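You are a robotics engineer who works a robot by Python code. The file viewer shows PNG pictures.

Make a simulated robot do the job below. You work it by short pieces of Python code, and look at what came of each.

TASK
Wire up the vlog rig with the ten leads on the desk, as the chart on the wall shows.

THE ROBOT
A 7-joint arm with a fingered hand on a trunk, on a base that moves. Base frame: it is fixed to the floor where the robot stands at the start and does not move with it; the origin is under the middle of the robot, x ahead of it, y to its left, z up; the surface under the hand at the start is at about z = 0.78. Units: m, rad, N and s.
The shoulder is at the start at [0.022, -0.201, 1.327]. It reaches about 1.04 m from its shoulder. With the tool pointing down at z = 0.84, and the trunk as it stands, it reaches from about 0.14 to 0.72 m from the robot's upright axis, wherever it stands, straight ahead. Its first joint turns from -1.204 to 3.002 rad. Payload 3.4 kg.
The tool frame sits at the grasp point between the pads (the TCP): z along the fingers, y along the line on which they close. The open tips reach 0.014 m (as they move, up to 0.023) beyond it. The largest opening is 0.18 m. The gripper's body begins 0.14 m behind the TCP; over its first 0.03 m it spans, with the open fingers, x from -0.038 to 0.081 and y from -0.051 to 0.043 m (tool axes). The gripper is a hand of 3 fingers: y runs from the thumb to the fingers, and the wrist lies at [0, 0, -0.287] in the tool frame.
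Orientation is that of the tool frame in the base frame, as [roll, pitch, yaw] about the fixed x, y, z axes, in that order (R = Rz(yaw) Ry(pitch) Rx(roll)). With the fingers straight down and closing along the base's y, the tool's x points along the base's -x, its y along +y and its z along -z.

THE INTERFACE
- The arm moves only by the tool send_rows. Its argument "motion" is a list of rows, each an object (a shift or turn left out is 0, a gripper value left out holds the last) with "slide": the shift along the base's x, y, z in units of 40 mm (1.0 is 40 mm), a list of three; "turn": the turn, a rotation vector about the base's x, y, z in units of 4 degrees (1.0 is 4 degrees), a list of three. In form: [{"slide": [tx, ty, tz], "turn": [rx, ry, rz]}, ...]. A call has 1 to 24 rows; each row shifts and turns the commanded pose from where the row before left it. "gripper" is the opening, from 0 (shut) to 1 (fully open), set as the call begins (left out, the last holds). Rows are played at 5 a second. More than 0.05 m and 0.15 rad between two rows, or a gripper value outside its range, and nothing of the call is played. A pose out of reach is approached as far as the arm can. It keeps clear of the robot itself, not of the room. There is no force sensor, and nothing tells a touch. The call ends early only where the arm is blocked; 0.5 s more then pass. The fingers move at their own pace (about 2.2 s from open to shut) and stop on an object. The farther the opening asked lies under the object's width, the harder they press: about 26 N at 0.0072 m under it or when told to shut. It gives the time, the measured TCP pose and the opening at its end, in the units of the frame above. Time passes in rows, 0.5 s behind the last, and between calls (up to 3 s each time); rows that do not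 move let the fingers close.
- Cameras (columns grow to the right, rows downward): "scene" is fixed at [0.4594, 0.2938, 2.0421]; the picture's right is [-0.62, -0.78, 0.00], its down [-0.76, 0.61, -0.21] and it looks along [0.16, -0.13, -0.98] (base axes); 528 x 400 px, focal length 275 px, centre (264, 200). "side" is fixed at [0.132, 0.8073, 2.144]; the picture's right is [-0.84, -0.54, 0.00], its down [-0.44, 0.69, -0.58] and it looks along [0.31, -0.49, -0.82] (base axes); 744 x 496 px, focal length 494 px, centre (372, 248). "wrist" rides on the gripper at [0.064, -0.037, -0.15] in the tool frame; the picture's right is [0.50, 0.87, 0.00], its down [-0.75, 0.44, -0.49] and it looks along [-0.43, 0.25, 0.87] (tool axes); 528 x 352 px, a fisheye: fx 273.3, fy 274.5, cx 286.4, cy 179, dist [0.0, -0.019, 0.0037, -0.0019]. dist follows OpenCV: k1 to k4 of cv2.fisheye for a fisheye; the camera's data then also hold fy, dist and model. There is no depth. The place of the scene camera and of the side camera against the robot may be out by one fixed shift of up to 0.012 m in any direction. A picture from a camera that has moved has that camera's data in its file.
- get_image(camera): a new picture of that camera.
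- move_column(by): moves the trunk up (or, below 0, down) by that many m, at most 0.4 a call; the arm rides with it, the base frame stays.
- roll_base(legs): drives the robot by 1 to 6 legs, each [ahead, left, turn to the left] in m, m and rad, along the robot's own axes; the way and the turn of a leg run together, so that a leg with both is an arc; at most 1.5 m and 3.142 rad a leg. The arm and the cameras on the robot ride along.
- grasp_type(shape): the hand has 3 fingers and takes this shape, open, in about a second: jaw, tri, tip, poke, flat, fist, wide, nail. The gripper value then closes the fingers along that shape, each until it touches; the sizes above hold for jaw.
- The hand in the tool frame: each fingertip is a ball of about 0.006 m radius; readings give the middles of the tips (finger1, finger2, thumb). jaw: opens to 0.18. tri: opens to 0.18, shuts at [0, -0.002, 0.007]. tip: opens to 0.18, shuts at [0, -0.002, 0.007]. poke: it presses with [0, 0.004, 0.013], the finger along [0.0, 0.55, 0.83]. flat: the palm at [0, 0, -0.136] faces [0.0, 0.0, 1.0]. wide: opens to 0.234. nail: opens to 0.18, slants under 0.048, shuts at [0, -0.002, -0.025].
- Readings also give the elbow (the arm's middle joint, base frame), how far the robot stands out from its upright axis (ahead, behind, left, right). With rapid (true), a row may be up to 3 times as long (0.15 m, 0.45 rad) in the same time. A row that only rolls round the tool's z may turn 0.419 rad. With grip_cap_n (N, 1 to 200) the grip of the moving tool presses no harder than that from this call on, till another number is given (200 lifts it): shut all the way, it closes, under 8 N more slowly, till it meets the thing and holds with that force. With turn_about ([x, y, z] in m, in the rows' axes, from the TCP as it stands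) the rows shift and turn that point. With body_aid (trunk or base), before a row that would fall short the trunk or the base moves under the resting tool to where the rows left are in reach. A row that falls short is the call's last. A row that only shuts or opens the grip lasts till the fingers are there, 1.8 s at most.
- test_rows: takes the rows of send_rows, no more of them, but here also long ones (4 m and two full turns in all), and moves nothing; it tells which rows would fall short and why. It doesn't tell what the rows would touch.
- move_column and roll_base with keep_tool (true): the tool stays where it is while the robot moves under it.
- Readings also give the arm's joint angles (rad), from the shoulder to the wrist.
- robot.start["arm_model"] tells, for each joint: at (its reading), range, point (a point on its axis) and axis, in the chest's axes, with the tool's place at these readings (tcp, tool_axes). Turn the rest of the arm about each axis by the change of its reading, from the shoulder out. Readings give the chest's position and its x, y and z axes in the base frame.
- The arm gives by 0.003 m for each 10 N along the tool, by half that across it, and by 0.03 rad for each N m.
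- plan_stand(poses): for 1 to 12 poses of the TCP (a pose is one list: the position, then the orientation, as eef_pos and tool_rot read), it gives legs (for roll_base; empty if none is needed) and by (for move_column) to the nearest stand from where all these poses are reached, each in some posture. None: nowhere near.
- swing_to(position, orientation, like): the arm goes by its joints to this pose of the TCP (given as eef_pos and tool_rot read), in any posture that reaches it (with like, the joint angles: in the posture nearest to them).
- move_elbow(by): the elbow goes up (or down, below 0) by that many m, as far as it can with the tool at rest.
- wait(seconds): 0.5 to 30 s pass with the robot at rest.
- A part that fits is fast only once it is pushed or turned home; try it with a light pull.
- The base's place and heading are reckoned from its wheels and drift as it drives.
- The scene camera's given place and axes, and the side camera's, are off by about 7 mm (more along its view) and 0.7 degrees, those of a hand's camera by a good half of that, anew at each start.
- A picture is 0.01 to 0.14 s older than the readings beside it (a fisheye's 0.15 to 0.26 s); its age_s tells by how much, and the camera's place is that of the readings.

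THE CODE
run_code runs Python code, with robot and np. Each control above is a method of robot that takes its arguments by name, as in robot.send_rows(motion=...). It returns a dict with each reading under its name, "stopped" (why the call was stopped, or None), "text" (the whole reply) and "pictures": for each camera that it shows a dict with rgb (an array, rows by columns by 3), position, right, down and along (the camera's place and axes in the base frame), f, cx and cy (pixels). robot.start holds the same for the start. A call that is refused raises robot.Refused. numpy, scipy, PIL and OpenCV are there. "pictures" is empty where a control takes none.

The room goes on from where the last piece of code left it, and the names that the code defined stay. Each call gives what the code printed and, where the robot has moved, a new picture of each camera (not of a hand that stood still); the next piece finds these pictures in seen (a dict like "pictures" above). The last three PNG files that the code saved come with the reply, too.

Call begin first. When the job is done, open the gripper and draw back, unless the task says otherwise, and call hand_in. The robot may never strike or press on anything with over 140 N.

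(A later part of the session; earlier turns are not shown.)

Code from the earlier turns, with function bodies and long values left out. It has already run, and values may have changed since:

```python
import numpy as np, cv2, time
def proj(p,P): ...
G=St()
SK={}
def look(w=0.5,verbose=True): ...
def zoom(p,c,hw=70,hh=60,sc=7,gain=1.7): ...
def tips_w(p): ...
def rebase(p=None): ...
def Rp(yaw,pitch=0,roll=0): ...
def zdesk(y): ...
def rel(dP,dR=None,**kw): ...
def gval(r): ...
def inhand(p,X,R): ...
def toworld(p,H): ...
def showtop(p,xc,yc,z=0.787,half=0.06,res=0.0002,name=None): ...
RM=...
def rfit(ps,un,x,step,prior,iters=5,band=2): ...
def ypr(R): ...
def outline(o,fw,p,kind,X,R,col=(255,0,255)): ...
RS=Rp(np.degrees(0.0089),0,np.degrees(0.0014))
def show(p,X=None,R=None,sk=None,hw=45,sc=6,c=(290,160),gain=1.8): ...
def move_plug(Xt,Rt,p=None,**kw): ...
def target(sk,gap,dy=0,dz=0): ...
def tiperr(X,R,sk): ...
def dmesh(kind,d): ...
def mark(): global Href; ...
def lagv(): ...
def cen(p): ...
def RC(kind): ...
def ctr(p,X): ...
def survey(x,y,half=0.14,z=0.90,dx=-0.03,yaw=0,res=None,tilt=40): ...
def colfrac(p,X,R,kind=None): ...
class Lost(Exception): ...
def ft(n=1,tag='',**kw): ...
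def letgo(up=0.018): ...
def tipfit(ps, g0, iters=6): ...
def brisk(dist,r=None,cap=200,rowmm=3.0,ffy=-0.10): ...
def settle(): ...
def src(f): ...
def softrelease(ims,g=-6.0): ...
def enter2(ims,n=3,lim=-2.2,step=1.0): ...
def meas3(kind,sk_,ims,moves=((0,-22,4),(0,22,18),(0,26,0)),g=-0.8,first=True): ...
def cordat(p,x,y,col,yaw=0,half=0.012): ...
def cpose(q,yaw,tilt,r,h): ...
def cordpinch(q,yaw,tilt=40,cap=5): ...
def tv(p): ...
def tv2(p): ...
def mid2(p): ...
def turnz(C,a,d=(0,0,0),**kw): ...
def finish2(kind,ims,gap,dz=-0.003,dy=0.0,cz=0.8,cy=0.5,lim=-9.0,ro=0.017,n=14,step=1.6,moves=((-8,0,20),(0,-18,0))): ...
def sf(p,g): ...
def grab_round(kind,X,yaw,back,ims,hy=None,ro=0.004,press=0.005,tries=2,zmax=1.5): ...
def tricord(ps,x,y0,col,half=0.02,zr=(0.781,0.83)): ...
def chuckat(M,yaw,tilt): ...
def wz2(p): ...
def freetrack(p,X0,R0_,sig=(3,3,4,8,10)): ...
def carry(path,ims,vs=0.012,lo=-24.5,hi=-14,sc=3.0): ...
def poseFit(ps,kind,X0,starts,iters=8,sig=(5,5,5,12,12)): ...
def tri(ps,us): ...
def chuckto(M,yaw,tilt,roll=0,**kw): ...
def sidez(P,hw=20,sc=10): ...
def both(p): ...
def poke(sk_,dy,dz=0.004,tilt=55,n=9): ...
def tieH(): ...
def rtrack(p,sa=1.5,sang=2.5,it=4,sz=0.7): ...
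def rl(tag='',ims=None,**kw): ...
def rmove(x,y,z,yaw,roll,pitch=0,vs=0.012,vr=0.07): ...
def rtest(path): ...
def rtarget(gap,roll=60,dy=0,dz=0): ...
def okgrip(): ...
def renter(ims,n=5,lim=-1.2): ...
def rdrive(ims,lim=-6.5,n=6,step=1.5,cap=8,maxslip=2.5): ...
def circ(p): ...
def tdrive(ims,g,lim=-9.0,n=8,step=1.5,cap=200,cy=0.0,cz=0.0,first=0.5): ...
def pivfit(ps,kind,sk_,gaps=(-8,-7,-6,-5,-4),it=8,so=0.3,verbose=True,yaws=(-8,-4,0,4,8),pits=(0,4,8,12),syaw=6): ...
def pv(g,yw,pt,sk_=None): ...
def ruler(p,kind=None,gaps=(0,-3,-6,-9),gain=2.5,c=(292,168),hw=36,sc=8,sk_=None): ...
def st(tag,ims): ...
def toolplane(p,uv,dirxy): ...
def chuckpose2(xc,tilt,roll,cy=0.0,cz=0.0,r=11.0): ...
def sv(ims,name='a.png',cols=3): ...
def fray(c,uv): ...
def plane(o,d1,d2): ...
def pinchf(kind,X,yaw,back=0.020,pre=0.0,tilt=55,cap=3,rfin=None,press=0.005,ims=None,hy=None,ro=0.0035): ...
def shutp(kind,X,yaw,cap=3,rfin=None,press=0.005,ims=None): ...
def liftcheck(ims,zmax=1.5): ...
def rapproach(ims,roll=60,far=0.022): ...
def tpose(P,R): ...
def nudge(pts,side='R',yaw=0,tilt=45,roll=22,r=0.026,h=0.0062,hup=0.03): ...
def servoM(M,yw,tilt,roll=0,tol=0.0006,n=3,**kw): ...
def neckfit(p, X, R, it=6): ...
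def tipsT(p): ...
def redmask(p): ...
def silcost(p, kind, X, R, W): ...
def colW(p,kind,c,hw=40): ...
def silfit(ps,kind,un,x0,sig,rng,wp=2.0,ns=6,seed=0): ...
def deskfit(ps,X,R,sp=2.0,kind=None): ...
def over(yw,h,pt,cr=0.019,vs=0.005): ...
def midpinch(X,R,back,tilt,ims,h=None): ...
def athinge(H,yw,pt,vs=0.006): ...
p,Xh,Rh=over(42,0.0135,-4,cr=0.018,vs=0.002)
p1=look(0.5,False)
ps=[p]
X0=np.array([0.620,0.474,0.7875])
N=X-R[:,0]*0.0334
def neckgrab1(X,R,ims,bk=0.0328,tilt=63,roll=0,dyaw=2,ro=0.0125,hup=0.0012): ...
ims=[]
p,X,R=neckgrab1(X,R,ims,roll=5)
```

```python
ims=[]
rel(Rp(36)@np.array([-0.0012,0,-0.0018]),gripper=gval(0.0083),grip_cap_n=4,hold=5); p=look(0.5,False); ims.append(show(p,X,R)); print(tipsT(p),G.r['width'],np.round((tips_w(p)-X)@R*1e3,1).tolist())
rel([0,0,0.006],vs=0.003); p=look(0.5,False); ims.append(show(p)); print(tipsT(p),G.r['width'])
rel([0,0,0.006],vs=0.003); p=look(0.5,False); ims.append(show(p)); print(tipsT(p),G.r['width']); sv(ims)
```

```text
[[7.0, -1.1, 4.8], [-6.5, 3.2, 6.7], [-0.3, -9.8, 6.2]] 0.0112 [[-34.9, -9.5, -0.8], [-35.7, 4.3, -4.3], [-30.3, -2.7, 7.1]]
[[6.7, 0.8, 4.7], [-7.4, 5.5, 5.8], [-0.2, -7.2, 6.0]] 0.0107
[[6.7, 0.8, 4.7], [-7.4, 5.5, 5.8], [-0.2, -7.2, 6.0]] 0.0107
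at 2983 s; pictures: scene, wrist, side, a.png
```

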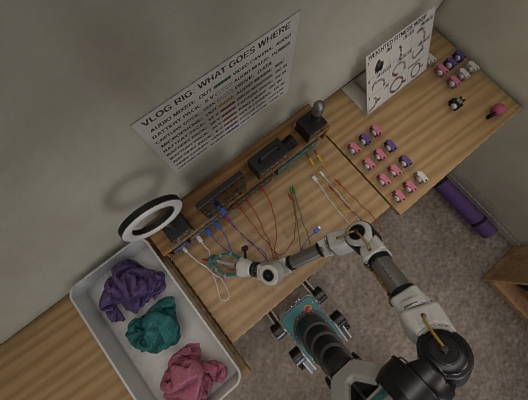

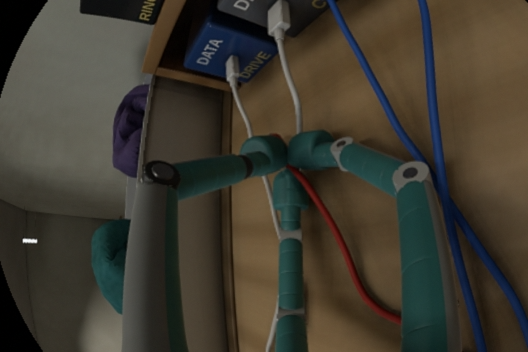

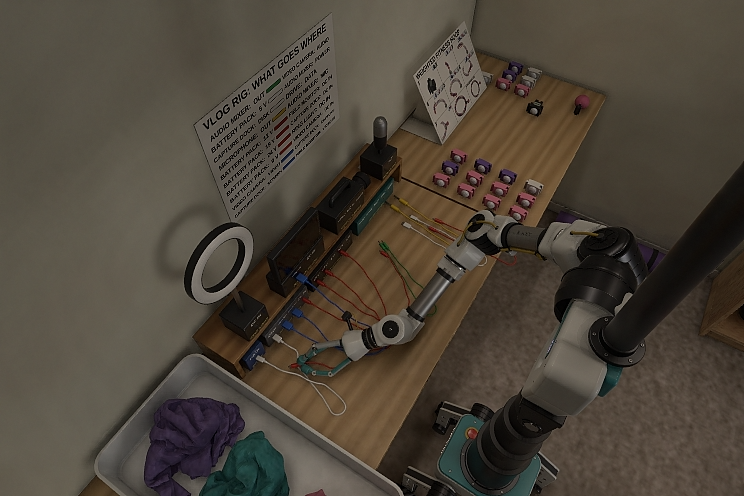

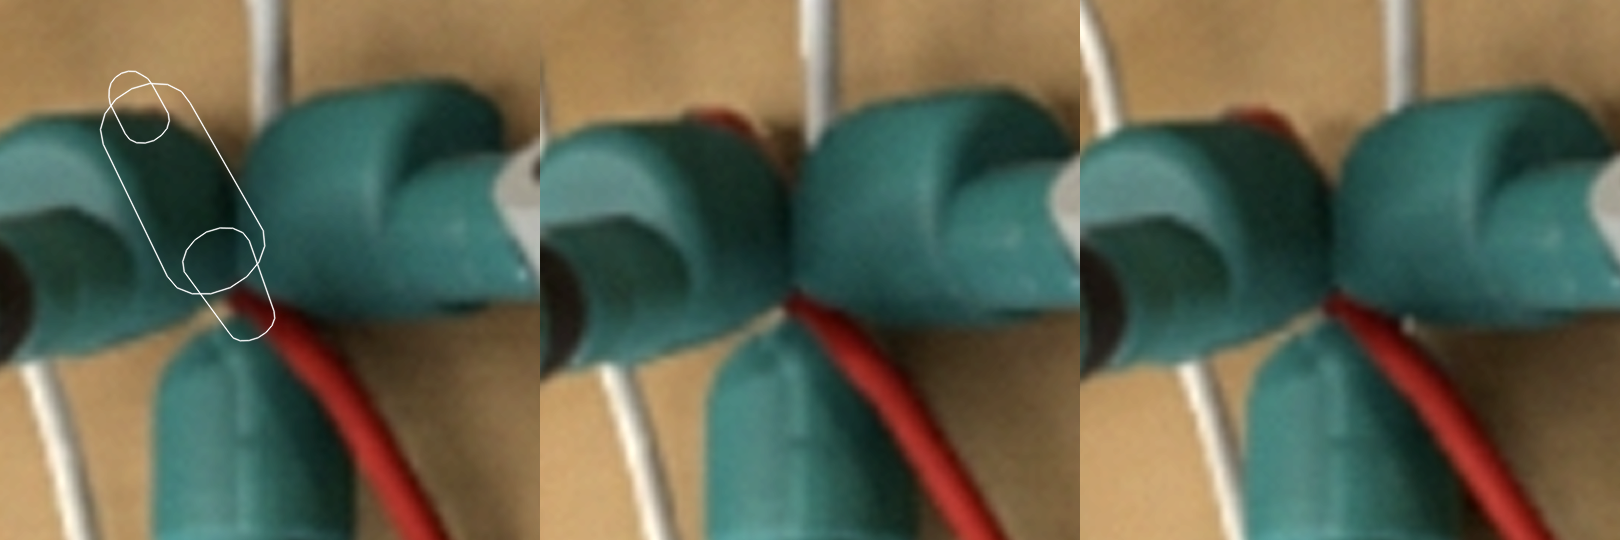

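```python
ims=[]
def zz(p,gain=2.2): return show(p,c=(282,146),hw=30,sc=9,gain=gain)
ims.append(zz(G.p))
C=tips_w(G.p).mean(0); p=chuckto(C+[0.02,0.012,0.035],20,63,0,vs=0.008,vr=0.05); ims.append(zz(p)); print(tipsT(p),G.r['width'])
p=look(3,False); ims.append(zz(p)); print(tipsT(p),G.r['width'],np.round(tips_w(p).mean(0),3)); sv(ims)
```

```text
[[6.7, 0.8, 4.7], [-7.4, 5.5, 5.8], [0.3, -7.6, 5.3]] 0.0107
[[6.7, 0.8, 4.7], [-7.4, 5.5, 5.8], [0.3, -7.6, 5.3]] 0.0107 [0.612 0.463 0.837]
at 2988 s; pictures: scene, wrist, side, a.png
```

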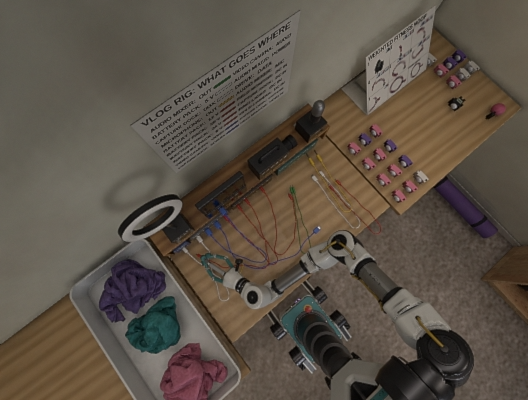

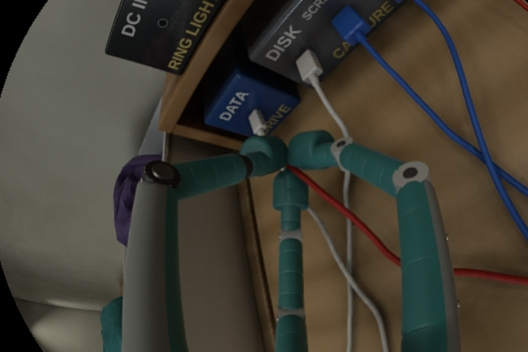

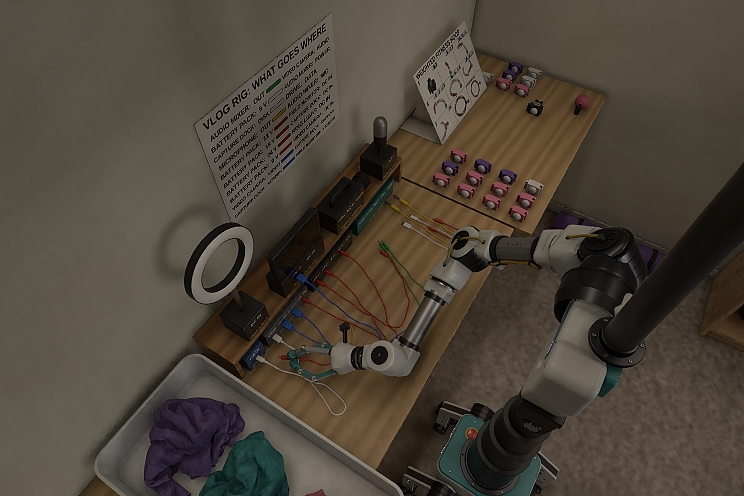

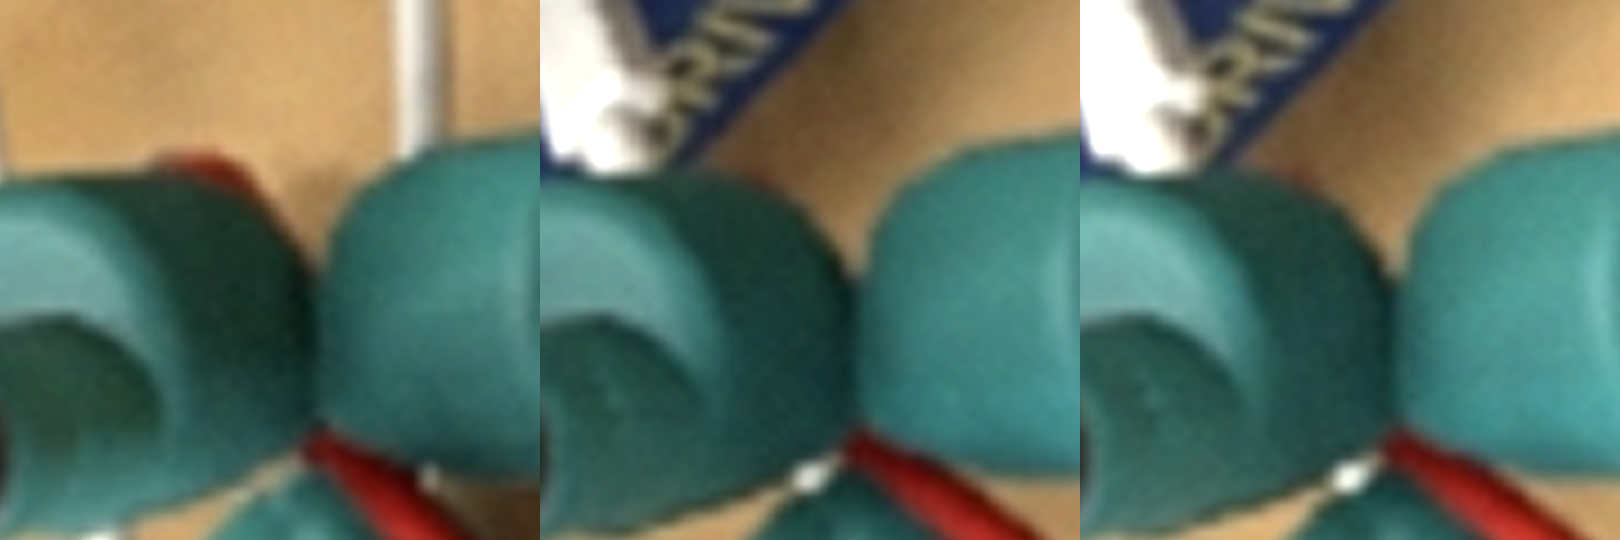

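```python
ims=[]
p=chuckto([0.594,0.452,0.803],33,63,0,vs=0.008,vr=0.05); ims.append(zz(p)); print(tipsT(p),G.r['width'])
rel([0,0,0],gripper=0,grip_cap_n=5,hold=5); p=look(0.5,False); ims.append(zz(p)); print(tipsT(p),G.r['width'])
p=look(2,False); ims.append(zz(p)); print(tipsT(p),G.r['width']); sv(ims)
```

```text
[[6.9, 2.4, 6.1], [-6.8, 5.3, 7.2], [0.0, -8.0, 5.6]] 0.0091
[[6.9, 2.4, 6.1], [-6.8, 5.3, 7.2], [0.1, -7.3, 6.1]] 0.0074
[[6.9, 2.4, 6.1], [-6.8, 5.3, 7.2], [0.1, -7.3, 6.1]] 0.0074
at 2994 s; pictures: scene, wrist, side, a.png
```

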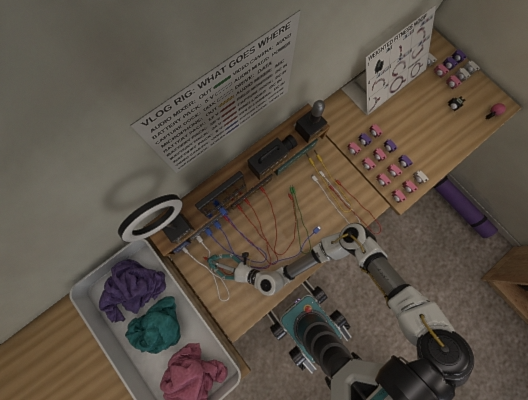

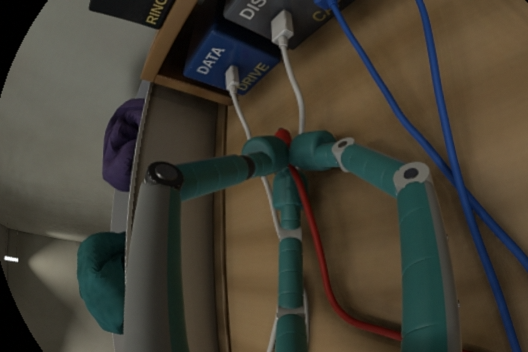

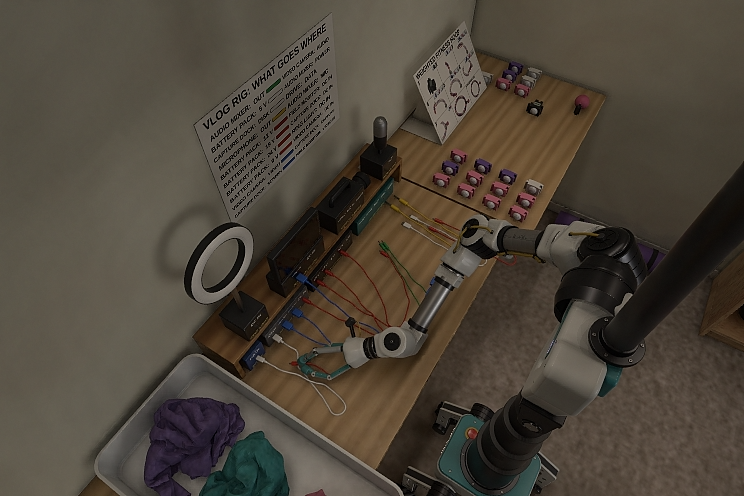

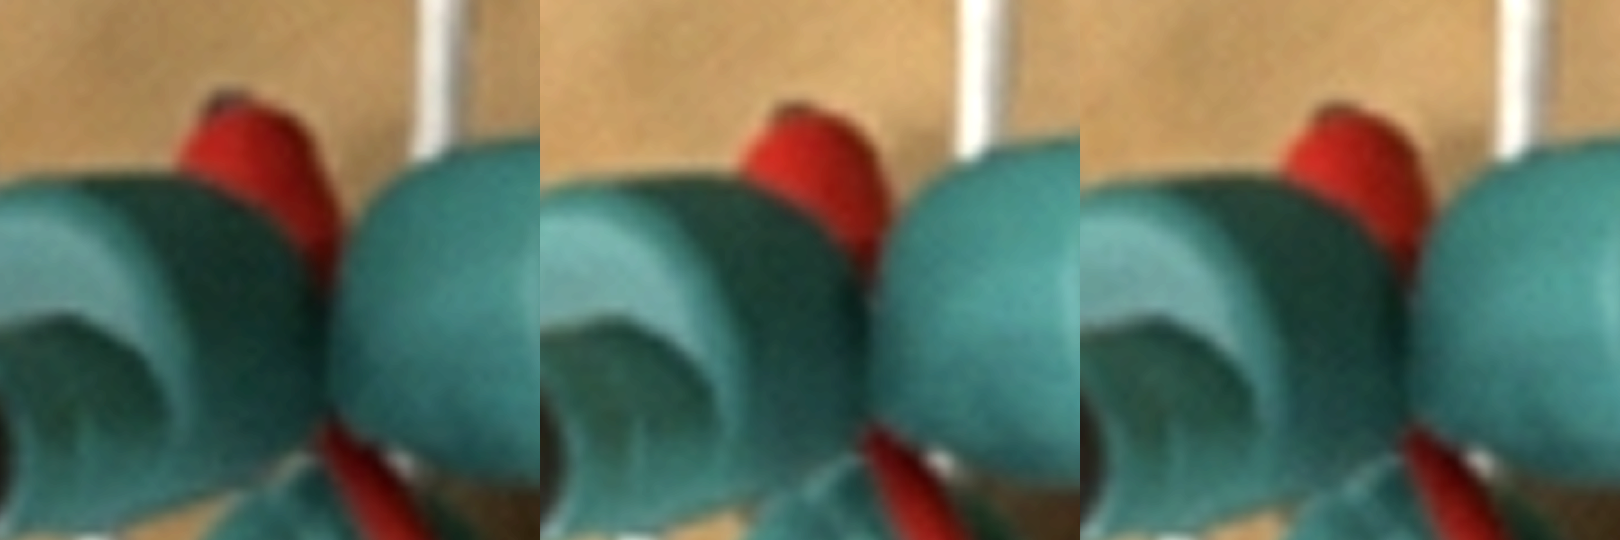

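```python
def circ3(p):
    T=(tips_w(p)-p['Pt'])@p['Rt']; a,b=T[0]-T[2],T[1]-T[2]; n=np.cross(a,b); c=T[2]+(np.cross(n,a)*(b@b)+np.cross(b,n)*(a@a))/(2*n@n); return c,np.linalg.norm(T[0]-c)
def nframe(p,u,v,s,C):
    a=np.array([np.tan(np.radians(u)),-np.tan(np.radians(v)),1.]); a/=np.linalg.norm(a); y=np.array([-1.,0,0]); y=y-a*(a@y); y/=np.linalg.norm(y)
    return toworld(p,(C+a*s*1e-3,np.c_[a,y,np.cross(a,y)]))
def nfit(ps,x0=None,ss=0.8,sc_=0.4,verbose=True,coarse=True,it=6):
    # u: nose toward finger1's side, v: nose toward the thumb, s: chuck centre behind the body's front
    ps=ps if isinstance(ps,list) else [ps]; p=ps[-1]; kind=G.kind
    if G.Cn is None: G.Cn=circ3(p)[0]+np.array([0.0006,0,0])
    x0=np.array(G.xn if x0 is None else x0,float); s0=G.sn
    un=lambda x:nframe(p,x[0],x[1],x[2],G.Cn+np.array([x[3],x[4],0])*1e-3)
    if coarse:
        xs,c=silfit([p],kind,lambda x:un(np.r_[x,x0[2:5]]),x0[:2],[12,12],[14,14]); x0[:2]=xs
    def un2(x): X,R=un(x); return dmesh(kind,x[5]),X,R
    xp=np.array([x0[0],x0[1],s0,0,0,0.08])
    x,sd,c,_=rfit([p],un2,x0,np.array([.5,.5,.3,.25,.25,.2]),lambda x:(x-xp)/[5,5,ss,sc_,sc_,0.06],it)
    G.xn=x; X,R=un(x); G.H=inhand(p,X,R); G.cost=c
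    if verbose: print('nfit',np.round(x,2),'sd',np.round(sd,2),'c %.2f'%c)
    return X,R
G.Cn=None; G.sn=34.0; G.xn=np.array([0,15,34,0,0,0.08]); p=G.p
print(circ3(p)); X,R=nfit(p,ss=2.0); ims=[show(p,X,R,c=(282,146),hw=30,sc=9)]; print(np.round(X*1e3,1),np.round(ypr(R),1))
C=tips_w(G.p).mean(0); p=chuckto([0.61,0.47,0.835],25,66,0,vs=0.008,vr=0.05); print(tipsT(p),G.r['width']); X,R=nfit(p,ss=2.0); ims.append(show(p,X,R,c=(282,146),hw=30,sc=9)); print(np.round(X*1e3,1),np.round(ypr(R),1))
p=look(2,False); X,R=nfit(p,ss=2.0); ims.append(show(p,X,R,c=(282,146),hw=30,sc=9)); sv(ims)
```

```text
(array([-0.0007,  0.0005,  0.0065]), np.float64(0.00782622198325496))
nfit [ 5.26 13.39 34.5  -0.23 -0.11  0.04] sd [0.51 0.56 0.66 0.3  0.31 0.04] c 0.23
[619.4 467.5 795.1] [ 27.7 -13.5  -1. ]
[[6.9, 2.4, 6.1], [-6.8, 5.3, 7.2], [0.1, -7.3, 6.1]] 0.0073
nfit [ 2.27 17.46 32.54  0.22 -0.15  0.03] sd [0.58 0.54 0.52 0.27 0.29 0.05] c 0.32
[639.2 482.5 829.8] [23.  -6.6 -0.6]
nfit [ 1.95 18.42 32.7   0.36  0.36  0.06] sd [0.42 0.39 0.49 0.21 0.32 0.05] c 0.33
at 2998 s; pictures: scene, wrist, side, a.png
```

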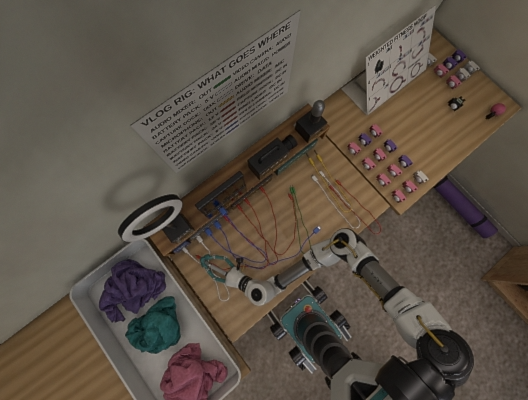

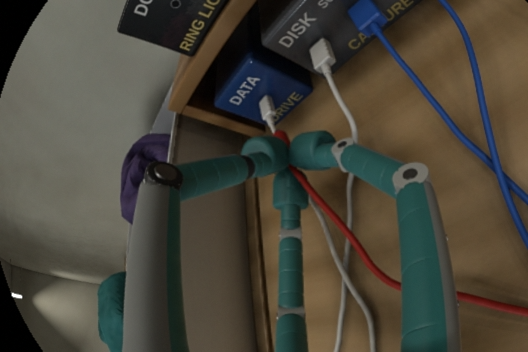

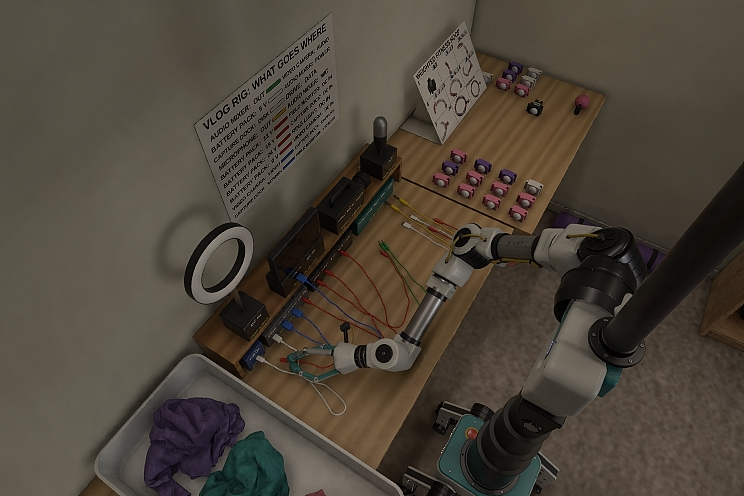

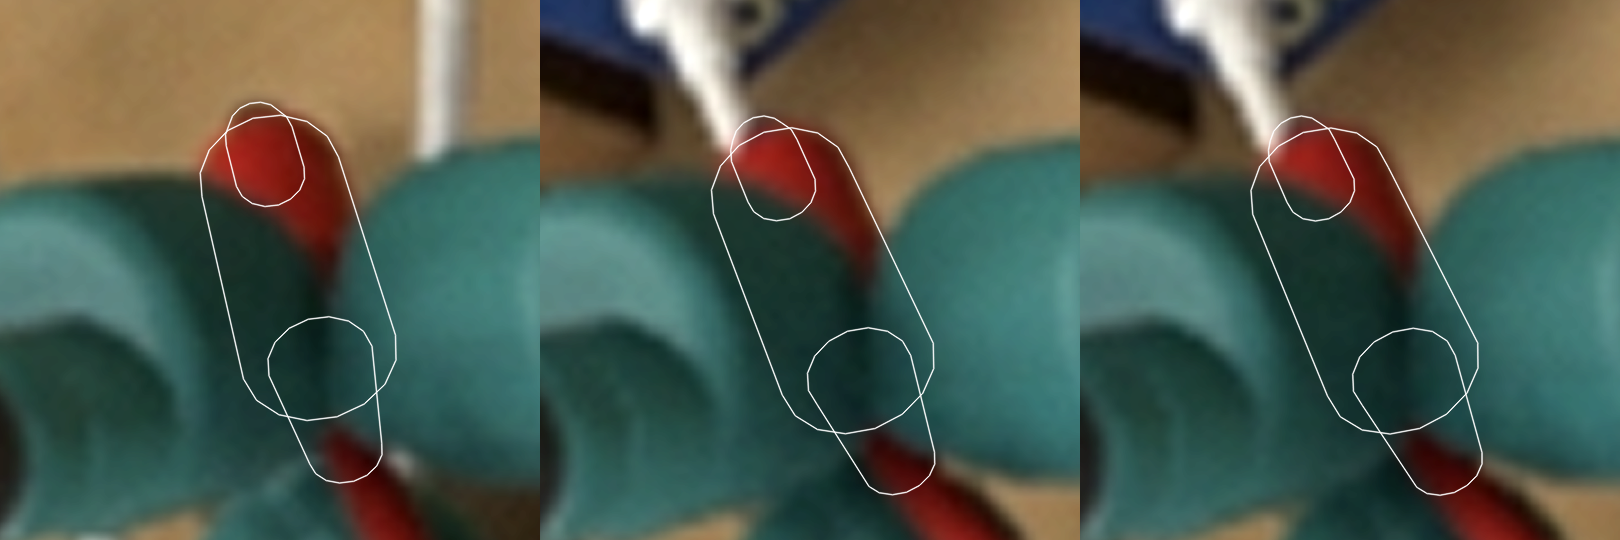

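```python
def nshow(p,X=None,R=None,s=None,gain=2.2): return show(p,X,R,s,c=(282,142),hw=30,sc=9,gain=gain)
ims=[]; G.sn=33.5
rel([0,0,0],grip_cap_n=7,hold=2); p=look(0.5,False); print(tipsT(p),G.r['width']); G.Cn=None; X,R=nfit(p); ims.append(nshow(p,X,R))
p=chuckto([0.63,0.475,0.865],20,68,0,vs=0.008,vr=0.05); print(tipsT(p),G.r['width']); X,R=nfit(p); ims.append(nshow(p,X,R)); print(np.round(X*1e3,1),np.round(ypr(R),1))
sv(ims)
```

```text
[[6.9, 2.4, 6.1], [-6.8, 5.3, 7.2], [-0.3, -6.6, 6.2]] 0.0053
nfit [ 1.44 18.5  32.77  0.45  0.59  0.04] sd [0.55 0.53 0.47 0.23 0.21 0.05] c 0.34
[[6.9, 2.4, 6.1], [-6.8, 5.3, 7.2], [-0.3, -6.6, 6.2]] 0.0052
nfit [ 4.64 17.98 32.34 -0.59  0.24  0.05] sd [0.61 0.52 0.53 0.27 0.27 0.05] c 0.56
[661.9 483.2 862. ] [15.6 -4.2  0. ]
at 3002 s; pictures: scene, wrist, side, a.png
```

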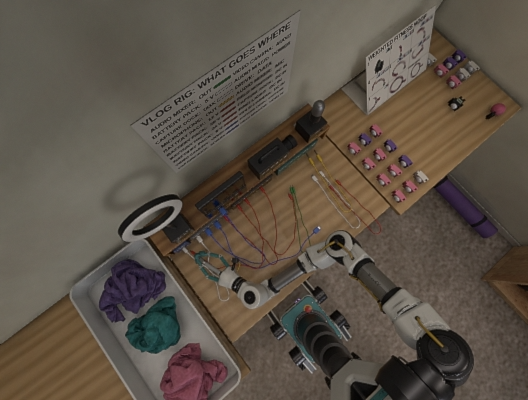

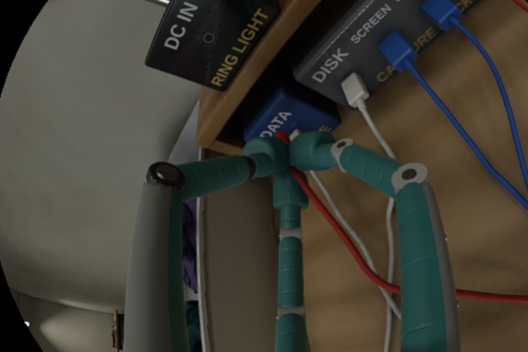

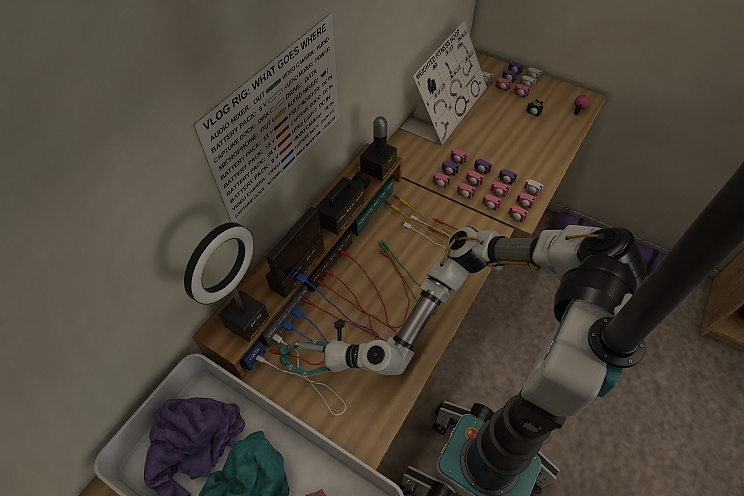

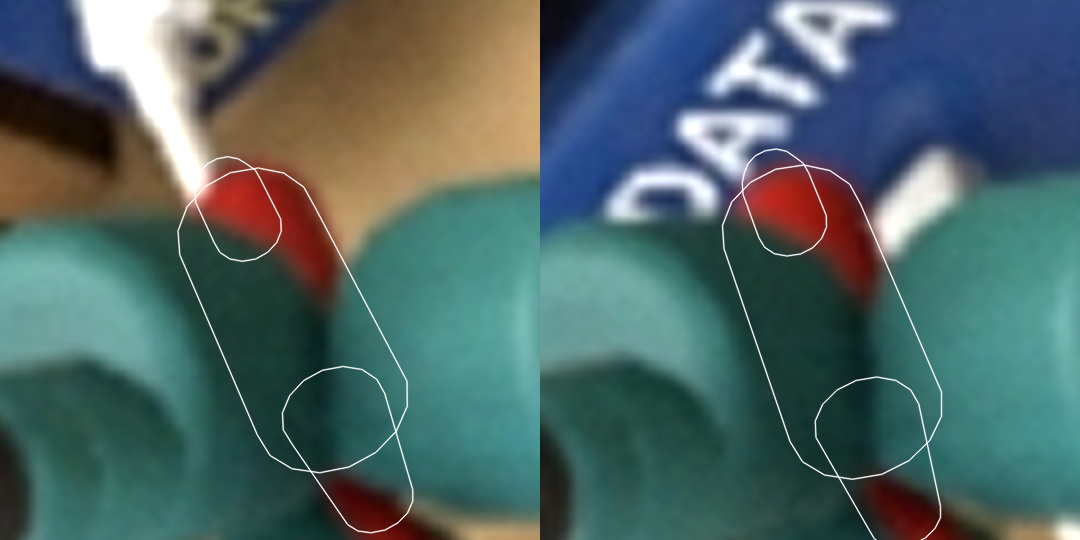

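```python
sk='ring_dc'
p=look(0.5,False); X,R=nfit(p); print(np.round(X,4),np.round(ypr(R),1)); ims=[nshow(p,X,R)]
rebase(p)
rel([0,0,0.035],vs=0.012); p=look(0.5,False); X,R=nfit(p); print(np.round(X,4),np.round(ypr(R),1),tipsT(p)); ims.append(nshow(p,X,R))
Xt,Rt=target(sk,25e-3); 
Rtool=Rt@G.H[1].T; print('hand ypr would be', np.round(Rtool[:,2],3), np.round(Rtool[:,0],3))
sv(ims)
```

```text
nfit [ 4.46 17.84 32.26 -0.46  0.14  0.05] sd [0.66 0.58 0.53 0.29 0.31 0.05] c 0.54
[0.6618 0.4832 0.8619] [15.7 -4.3  0. ]
nfit [ 2.81 16.26 33.45 -0.18 -0.07  0.07] sd [0.69 0.82 0.63 0.32 0.33 0.05] c 0.22
[0.6633 0.4847 0.8971] [17.3 -5.9  0.1] [[6.9, 2.4, 6.1], [-6.8, 5.3, 7.2], [-0.3, -6.6, 6.2]]
hand ypr would be [ 0.958  0.054 -0.28 ] [ 0.056 -0.998 -0.001]
at 3004 s; pictures: scene, wrist, side, a.png
```

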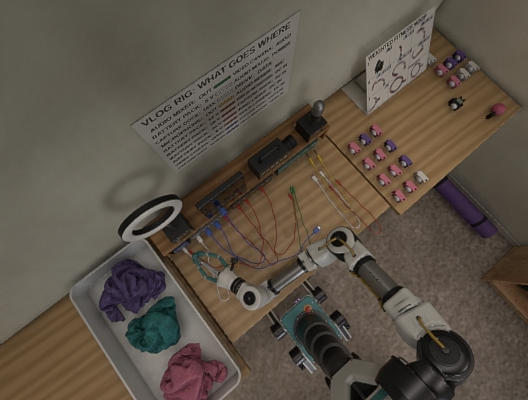

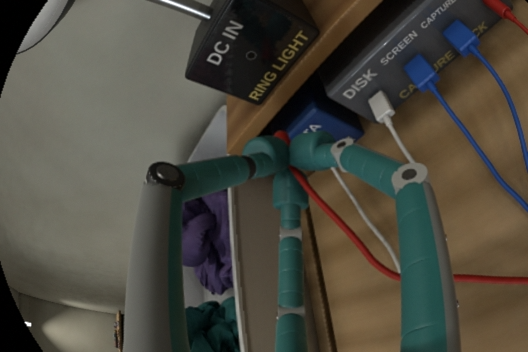

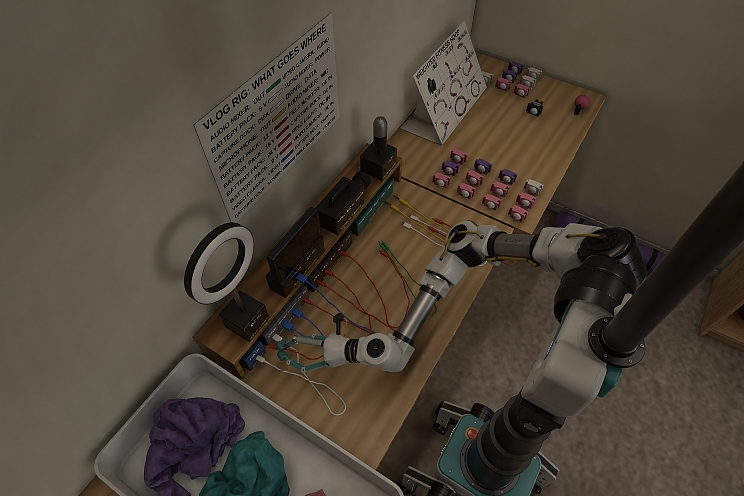

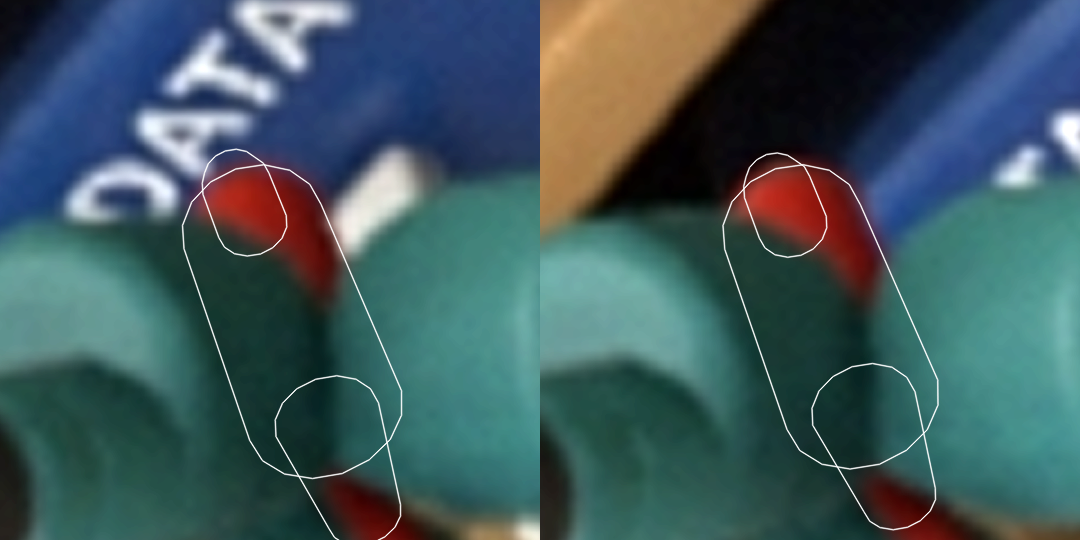

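```python
rel([0,0,0.028],vs=0.012); p=look(0.5,False); X,R=nfit(p); ims=[nshow(p,X,R)]
Xt,Rt=target(sk,20e-3); move_plug(Xt,Rp(0.5,-2),vs=0.008,vr=0.04)
p=look(0.5,False); X,R=nfit(p); print(np.round(X,4),np.round(ypr(R),1),tipsT(p),np.round(tiperr(X,R,sk),1),np.round(cen(p),1)); ims.append(nshow(p,X,R,sk)); ims.append(nshow(p,None,None,None,gain=3.5))
sv(ims)
```

```text
nfit [ 2.17 14.91 33.41 -0.15 -0.16  0.09] sd [0.52 0.56 0.59 0.3  0.3  0.05] c 0.25
nfit [ 2.09 15.37 33.4  -0.14 -0.07  0.08] sd [0.85 0.86 0.67 0.34 0.35 0.06] c 0.27
[0.6892 0.4621 0.9328] [ 0.3 -1.4  0.1] [[6.9, 2.4, 6.1], [-6.8, 5.3, 7.2], [-0.3, -6.6, 6.2]] [-19.   -0.6   0.8] [-61.7  -0.5   2.4]
at 3008 s; pictures: scene, wrist, side, a.png
```

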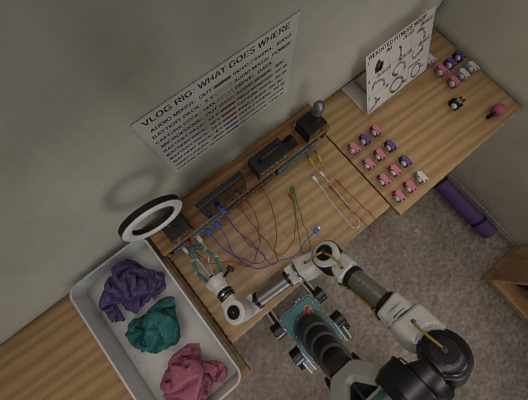

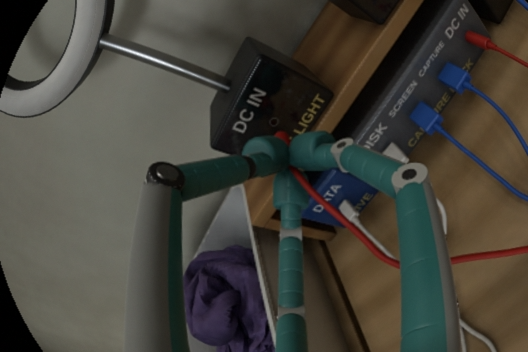

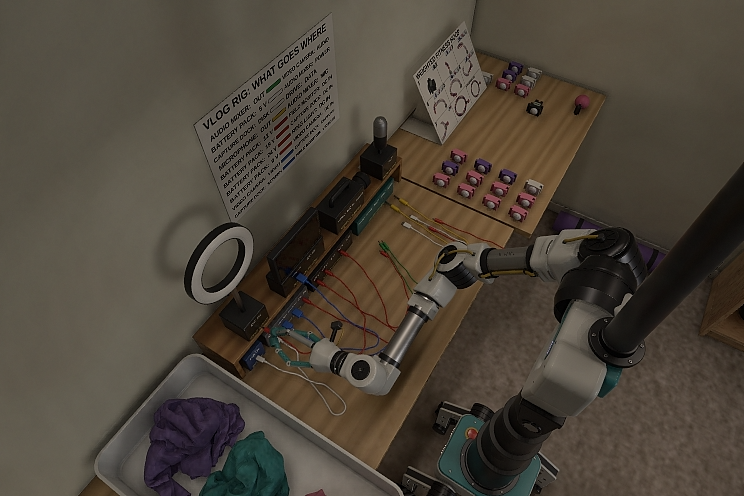

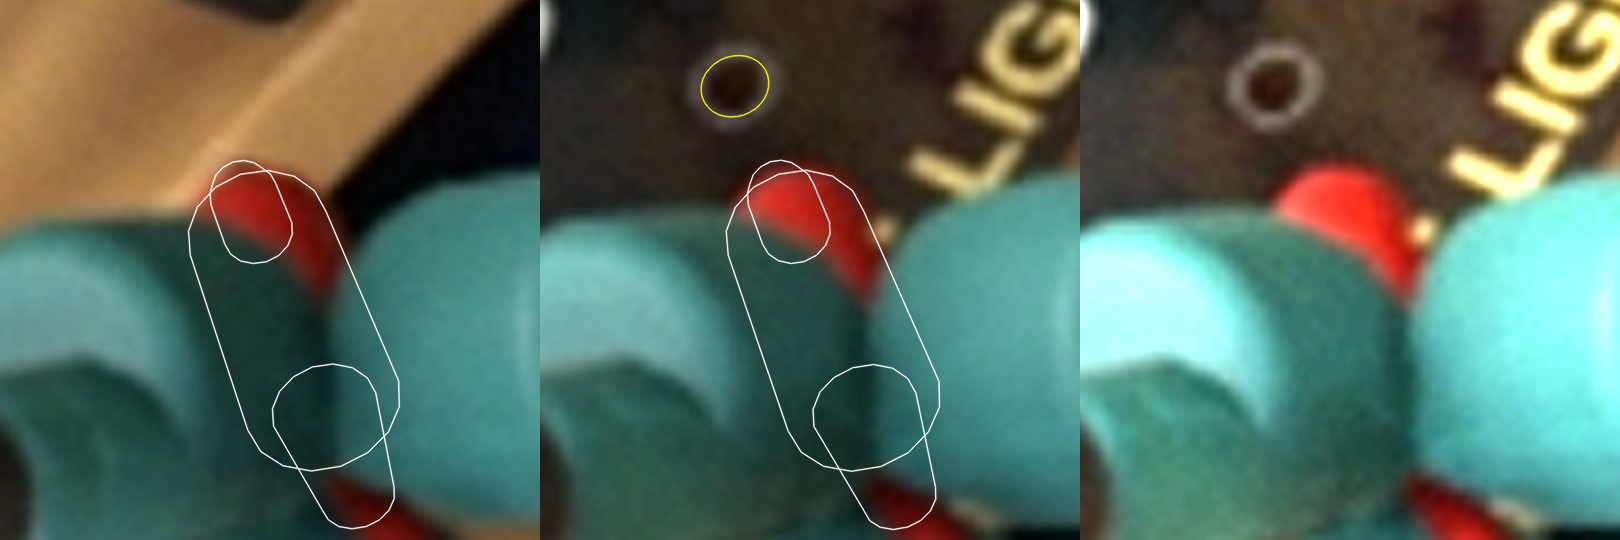

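```python
def nsil(p,s=None):
    x0=np.array(G.xn,float); s=G.sn if s is None else s
    un=lambda x:nframe(p,x[0],x[1],s,G.Cn)
    xs,c=silfit([p],G.kind,un,x0[:2],[12,12],[5,5]); X,R=un(xs); return xs,c,X,R
xs,c,X2,R2=nsil(p); print(np.round(xs,2),c,np.round(tiperr(X2,R2,sk),1))
e=tiperr(X,R,sk)
rel(RS@np.array([-5-e[0],-e[1],-e[2]])*1e-3,vs=0.005)
p=look(0.5,False); X,R=nfit(p); print(np.round(ypr(R),1),np.round(tiperr(X,R,sk),1),np.round(cen(p),1)); ims=[nshow(p,X,R,sk)]
xs,c,X2,R2=nsil(p); print(np.round(xs,2),c,np.round(ypr(R2),1),np.round(tiperr(X2,R2,sk),1)); ims.append(nshow(p,X2,R2,sk)); ims.append(nshow(p,None,None,None,gain=3.5))
sv(ims)
```

```text
[ 2.55 16.72] -84.76703769726015 [-18.9  -1.1   1.7]
nfit [ 1.83 15.47 33.39 -0.02  0.04  0.07] sd [0.76 0.88 0.65 0.35 0.35 0.06] c 0.20
[ 0.5 -1.3  0.1] [-4.8 -1.1 -0.5] [-47.4  -1.    1.2]
[ 3.01 15.57] -94.400224384749 [-0.6 -1.2  0.1] [-4.7 -2.  -0.4]
at 3010 s; pictures: scene, wrist, side, a.png
```

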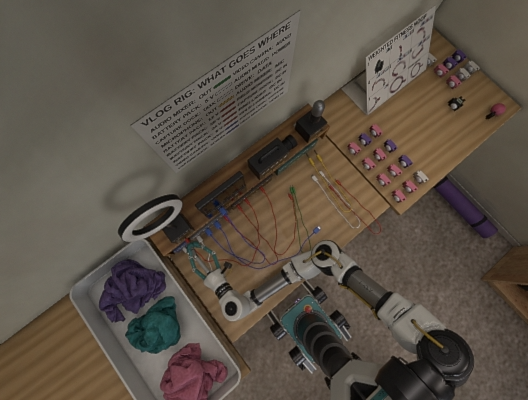

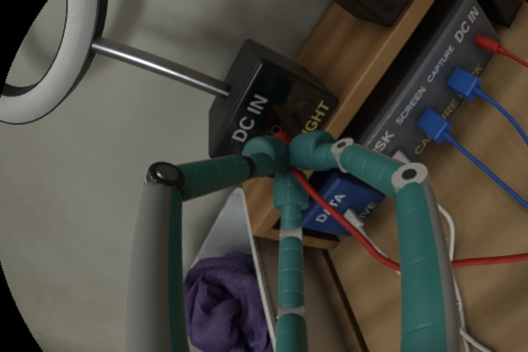

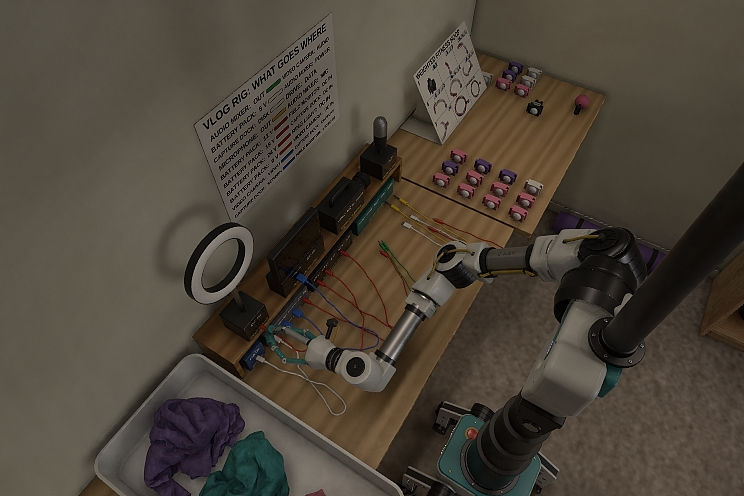

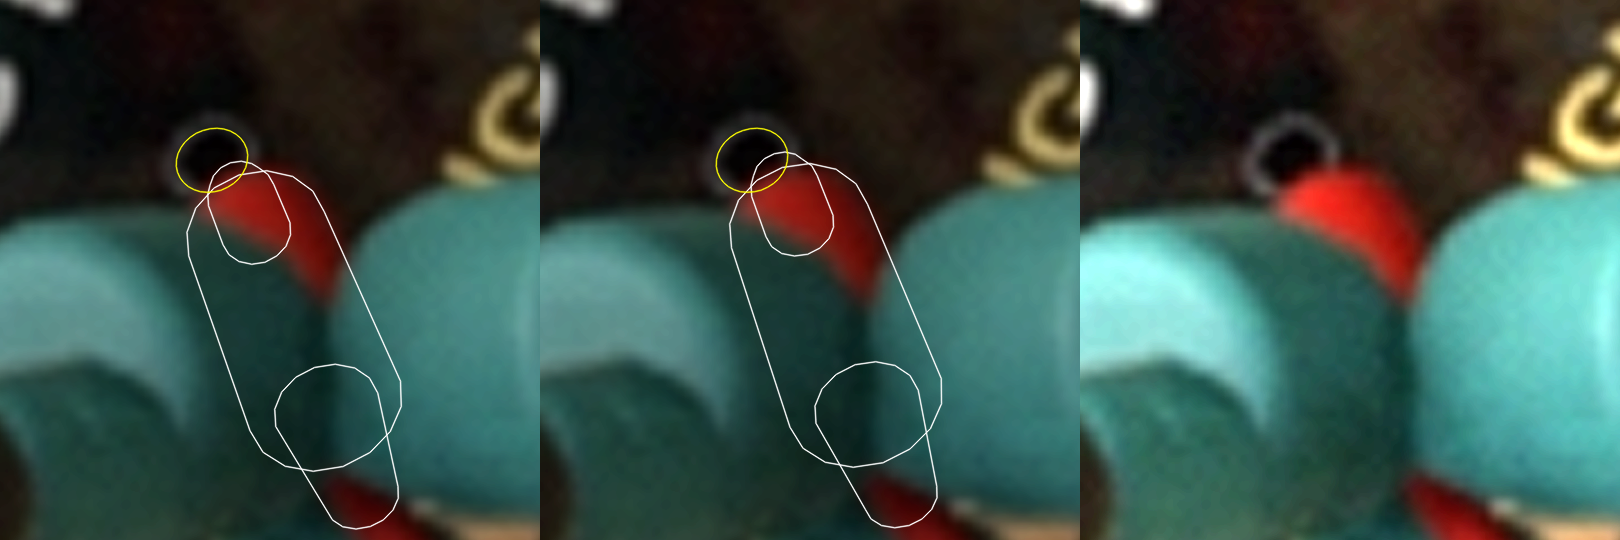

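```python
def nstep(d,ims=None,vs=0.003):
    rel(RS@np.array(d)*1e-3,vs=vs); p=look(0.5,False)
    X,R=nfit(p,verbose=False); xs,c,X2,R2=nsil(p)
    e1,e2=tiperr(X,R,sk),tiperr(X2,R2,sk)
    print(np.round(d,1),'| uv',np.round(G.xn[:3],1),np.round(xs,1),'tip',np.round(e1,1),np.round(e2,1),'cen',np.round(cen(p),1),'lag',np.round(lagv(),1),'w',G.r['width'],'ang',np.round(ypr(R)[:2],1))
    if ims is not None: ims.append(nshow(p,X,R,sk,gain=3))
    return p,X,R,(e1+e2)/2
mark(); ims=[]
p,X,R,e=nstep([1.5,1.5,0.6],ims)
p,X,R,e=nstep([1.5,-e[1]*0.8,(0.2-e[2])*0.8],ims)
ims.append(nshow(p,None,None,None,gain=3.5))
sv(ims)
```

```text
[1.5 1.5 0.6] | uv [ 3.7 16.1 32.9] [ 3.4 15.7] tip [-3.3 -0.   1.1] [-2.6 -0.1  0.8] cen [-45.4   1.1   2.2] lag [0.6 0.6 0.5] w 0.0052 ang [-1.2 -0.7]
[ 1.5  0.  -0.6] | uv [ 4.  17.4 32.7] [ 4.4 16.9] tip [-2.7  0.2  0.7] [-1.9 -0.3  0.5] cen [-44.6   1.6   1.1] lag [-0.2  1.1 -0.1] w 0.0052 ang [-1.5  0.5]
at 3012 s; pictures: scene, wrist, side, a.png
```

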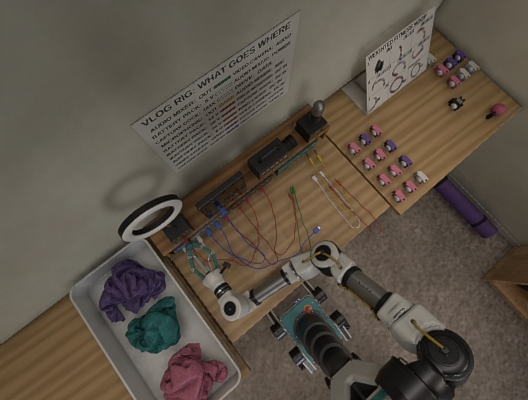

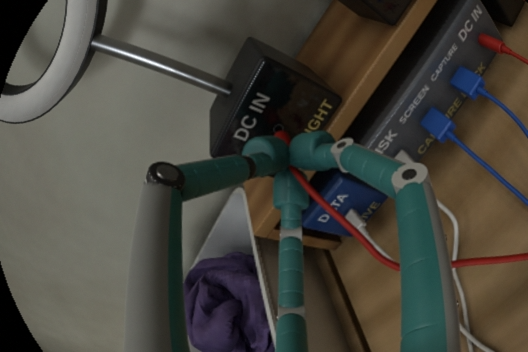

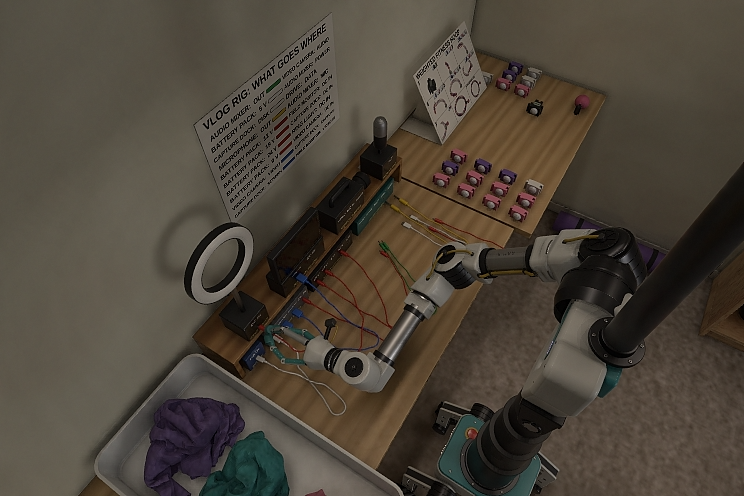

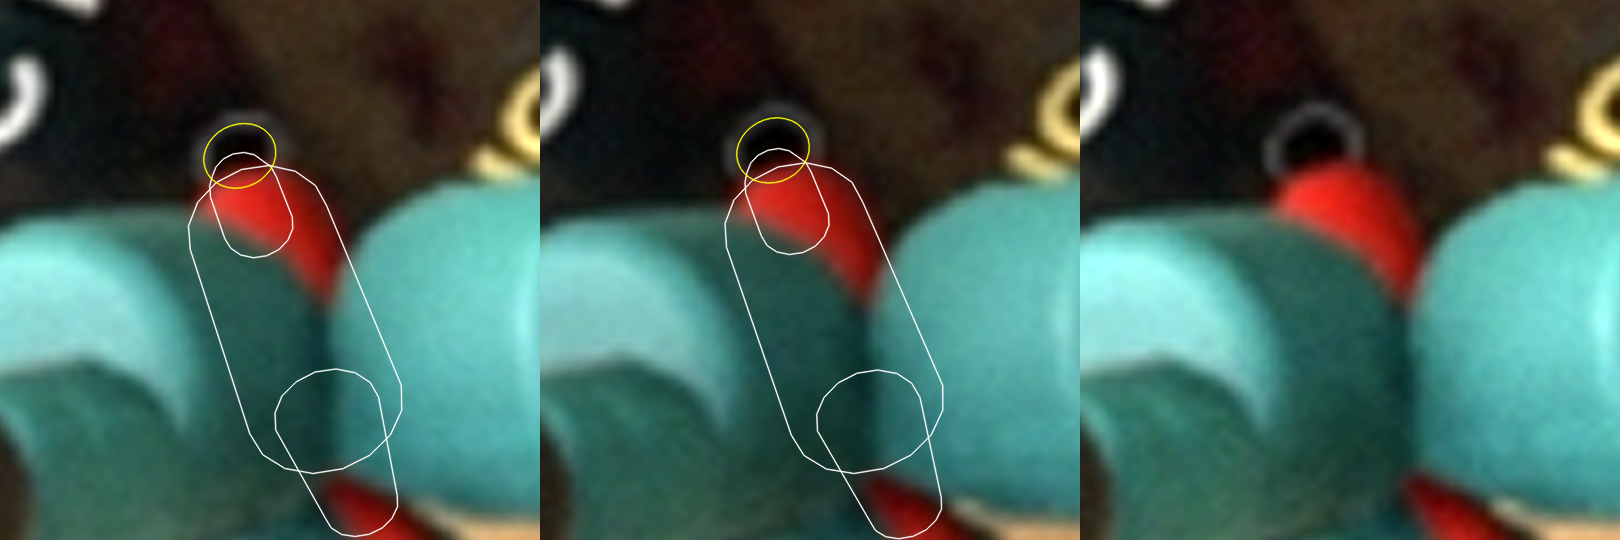

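```python
T=X+R[:,0]*RM['dc']['Lt']*1e-3
print(proj(p,T),proj(p,SK[sk]),proj(p,T+RS[:,0]*0.0027),proj(p,X),RM['dc'])
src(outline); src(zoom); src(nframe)
```

```text
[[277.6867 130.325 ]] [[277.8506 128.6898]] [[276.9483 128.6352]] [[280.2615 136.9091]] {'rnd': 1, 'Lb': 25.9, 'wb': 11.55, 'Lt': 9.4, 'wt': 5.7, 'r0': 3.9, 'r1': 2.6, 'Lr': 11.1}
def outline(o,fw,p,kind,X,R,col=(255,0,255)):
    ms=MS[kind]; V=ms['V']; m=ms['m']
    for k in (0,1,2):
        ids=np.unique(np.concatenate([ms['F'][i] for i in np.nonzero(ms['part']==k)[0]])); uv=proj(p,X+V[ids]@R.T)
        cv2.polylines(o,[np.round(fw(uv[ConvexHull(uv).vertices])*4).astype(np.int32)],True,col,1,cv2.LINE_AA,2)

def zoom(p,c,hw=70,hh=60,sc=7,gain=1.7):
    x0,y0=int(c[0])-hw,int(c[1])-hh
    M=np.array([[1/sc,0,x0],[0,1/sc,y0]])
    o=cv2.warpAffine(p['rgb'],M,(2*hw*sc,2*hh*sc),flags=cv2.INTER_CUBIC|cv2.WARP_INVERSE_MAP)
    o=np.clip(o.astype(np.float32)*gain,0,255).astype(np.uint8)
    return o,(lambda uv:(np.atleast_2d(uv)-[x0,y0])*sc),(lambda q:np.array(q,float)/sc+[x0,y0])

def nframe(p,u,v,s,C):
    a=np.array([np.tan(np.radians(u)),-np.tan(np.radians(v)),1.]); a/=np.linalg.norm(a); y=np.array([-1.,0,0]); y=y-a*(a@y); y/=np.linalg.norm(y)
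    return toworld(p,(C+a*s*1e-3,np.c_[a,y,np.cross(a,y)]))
at 3012 s; pictures: none, as the robot has not moved
```

```python
rel(RS@np.array([-22,0,0])*1e-3,vs=0.008); ims=[]
for d in ([0,0,-6],[0,0,-5],[0,40,25]):
    rel(RS@np.array(d)*1e-3,vs=0.01); p=look(0.5,False)
    ims.append(show(p,None,None,None,c=(280,135),hw=20,sc=13,gain=2.2))
sv(ims)
```

```text
at 3017 s; pictures: scene, wrist, side, a.png
```

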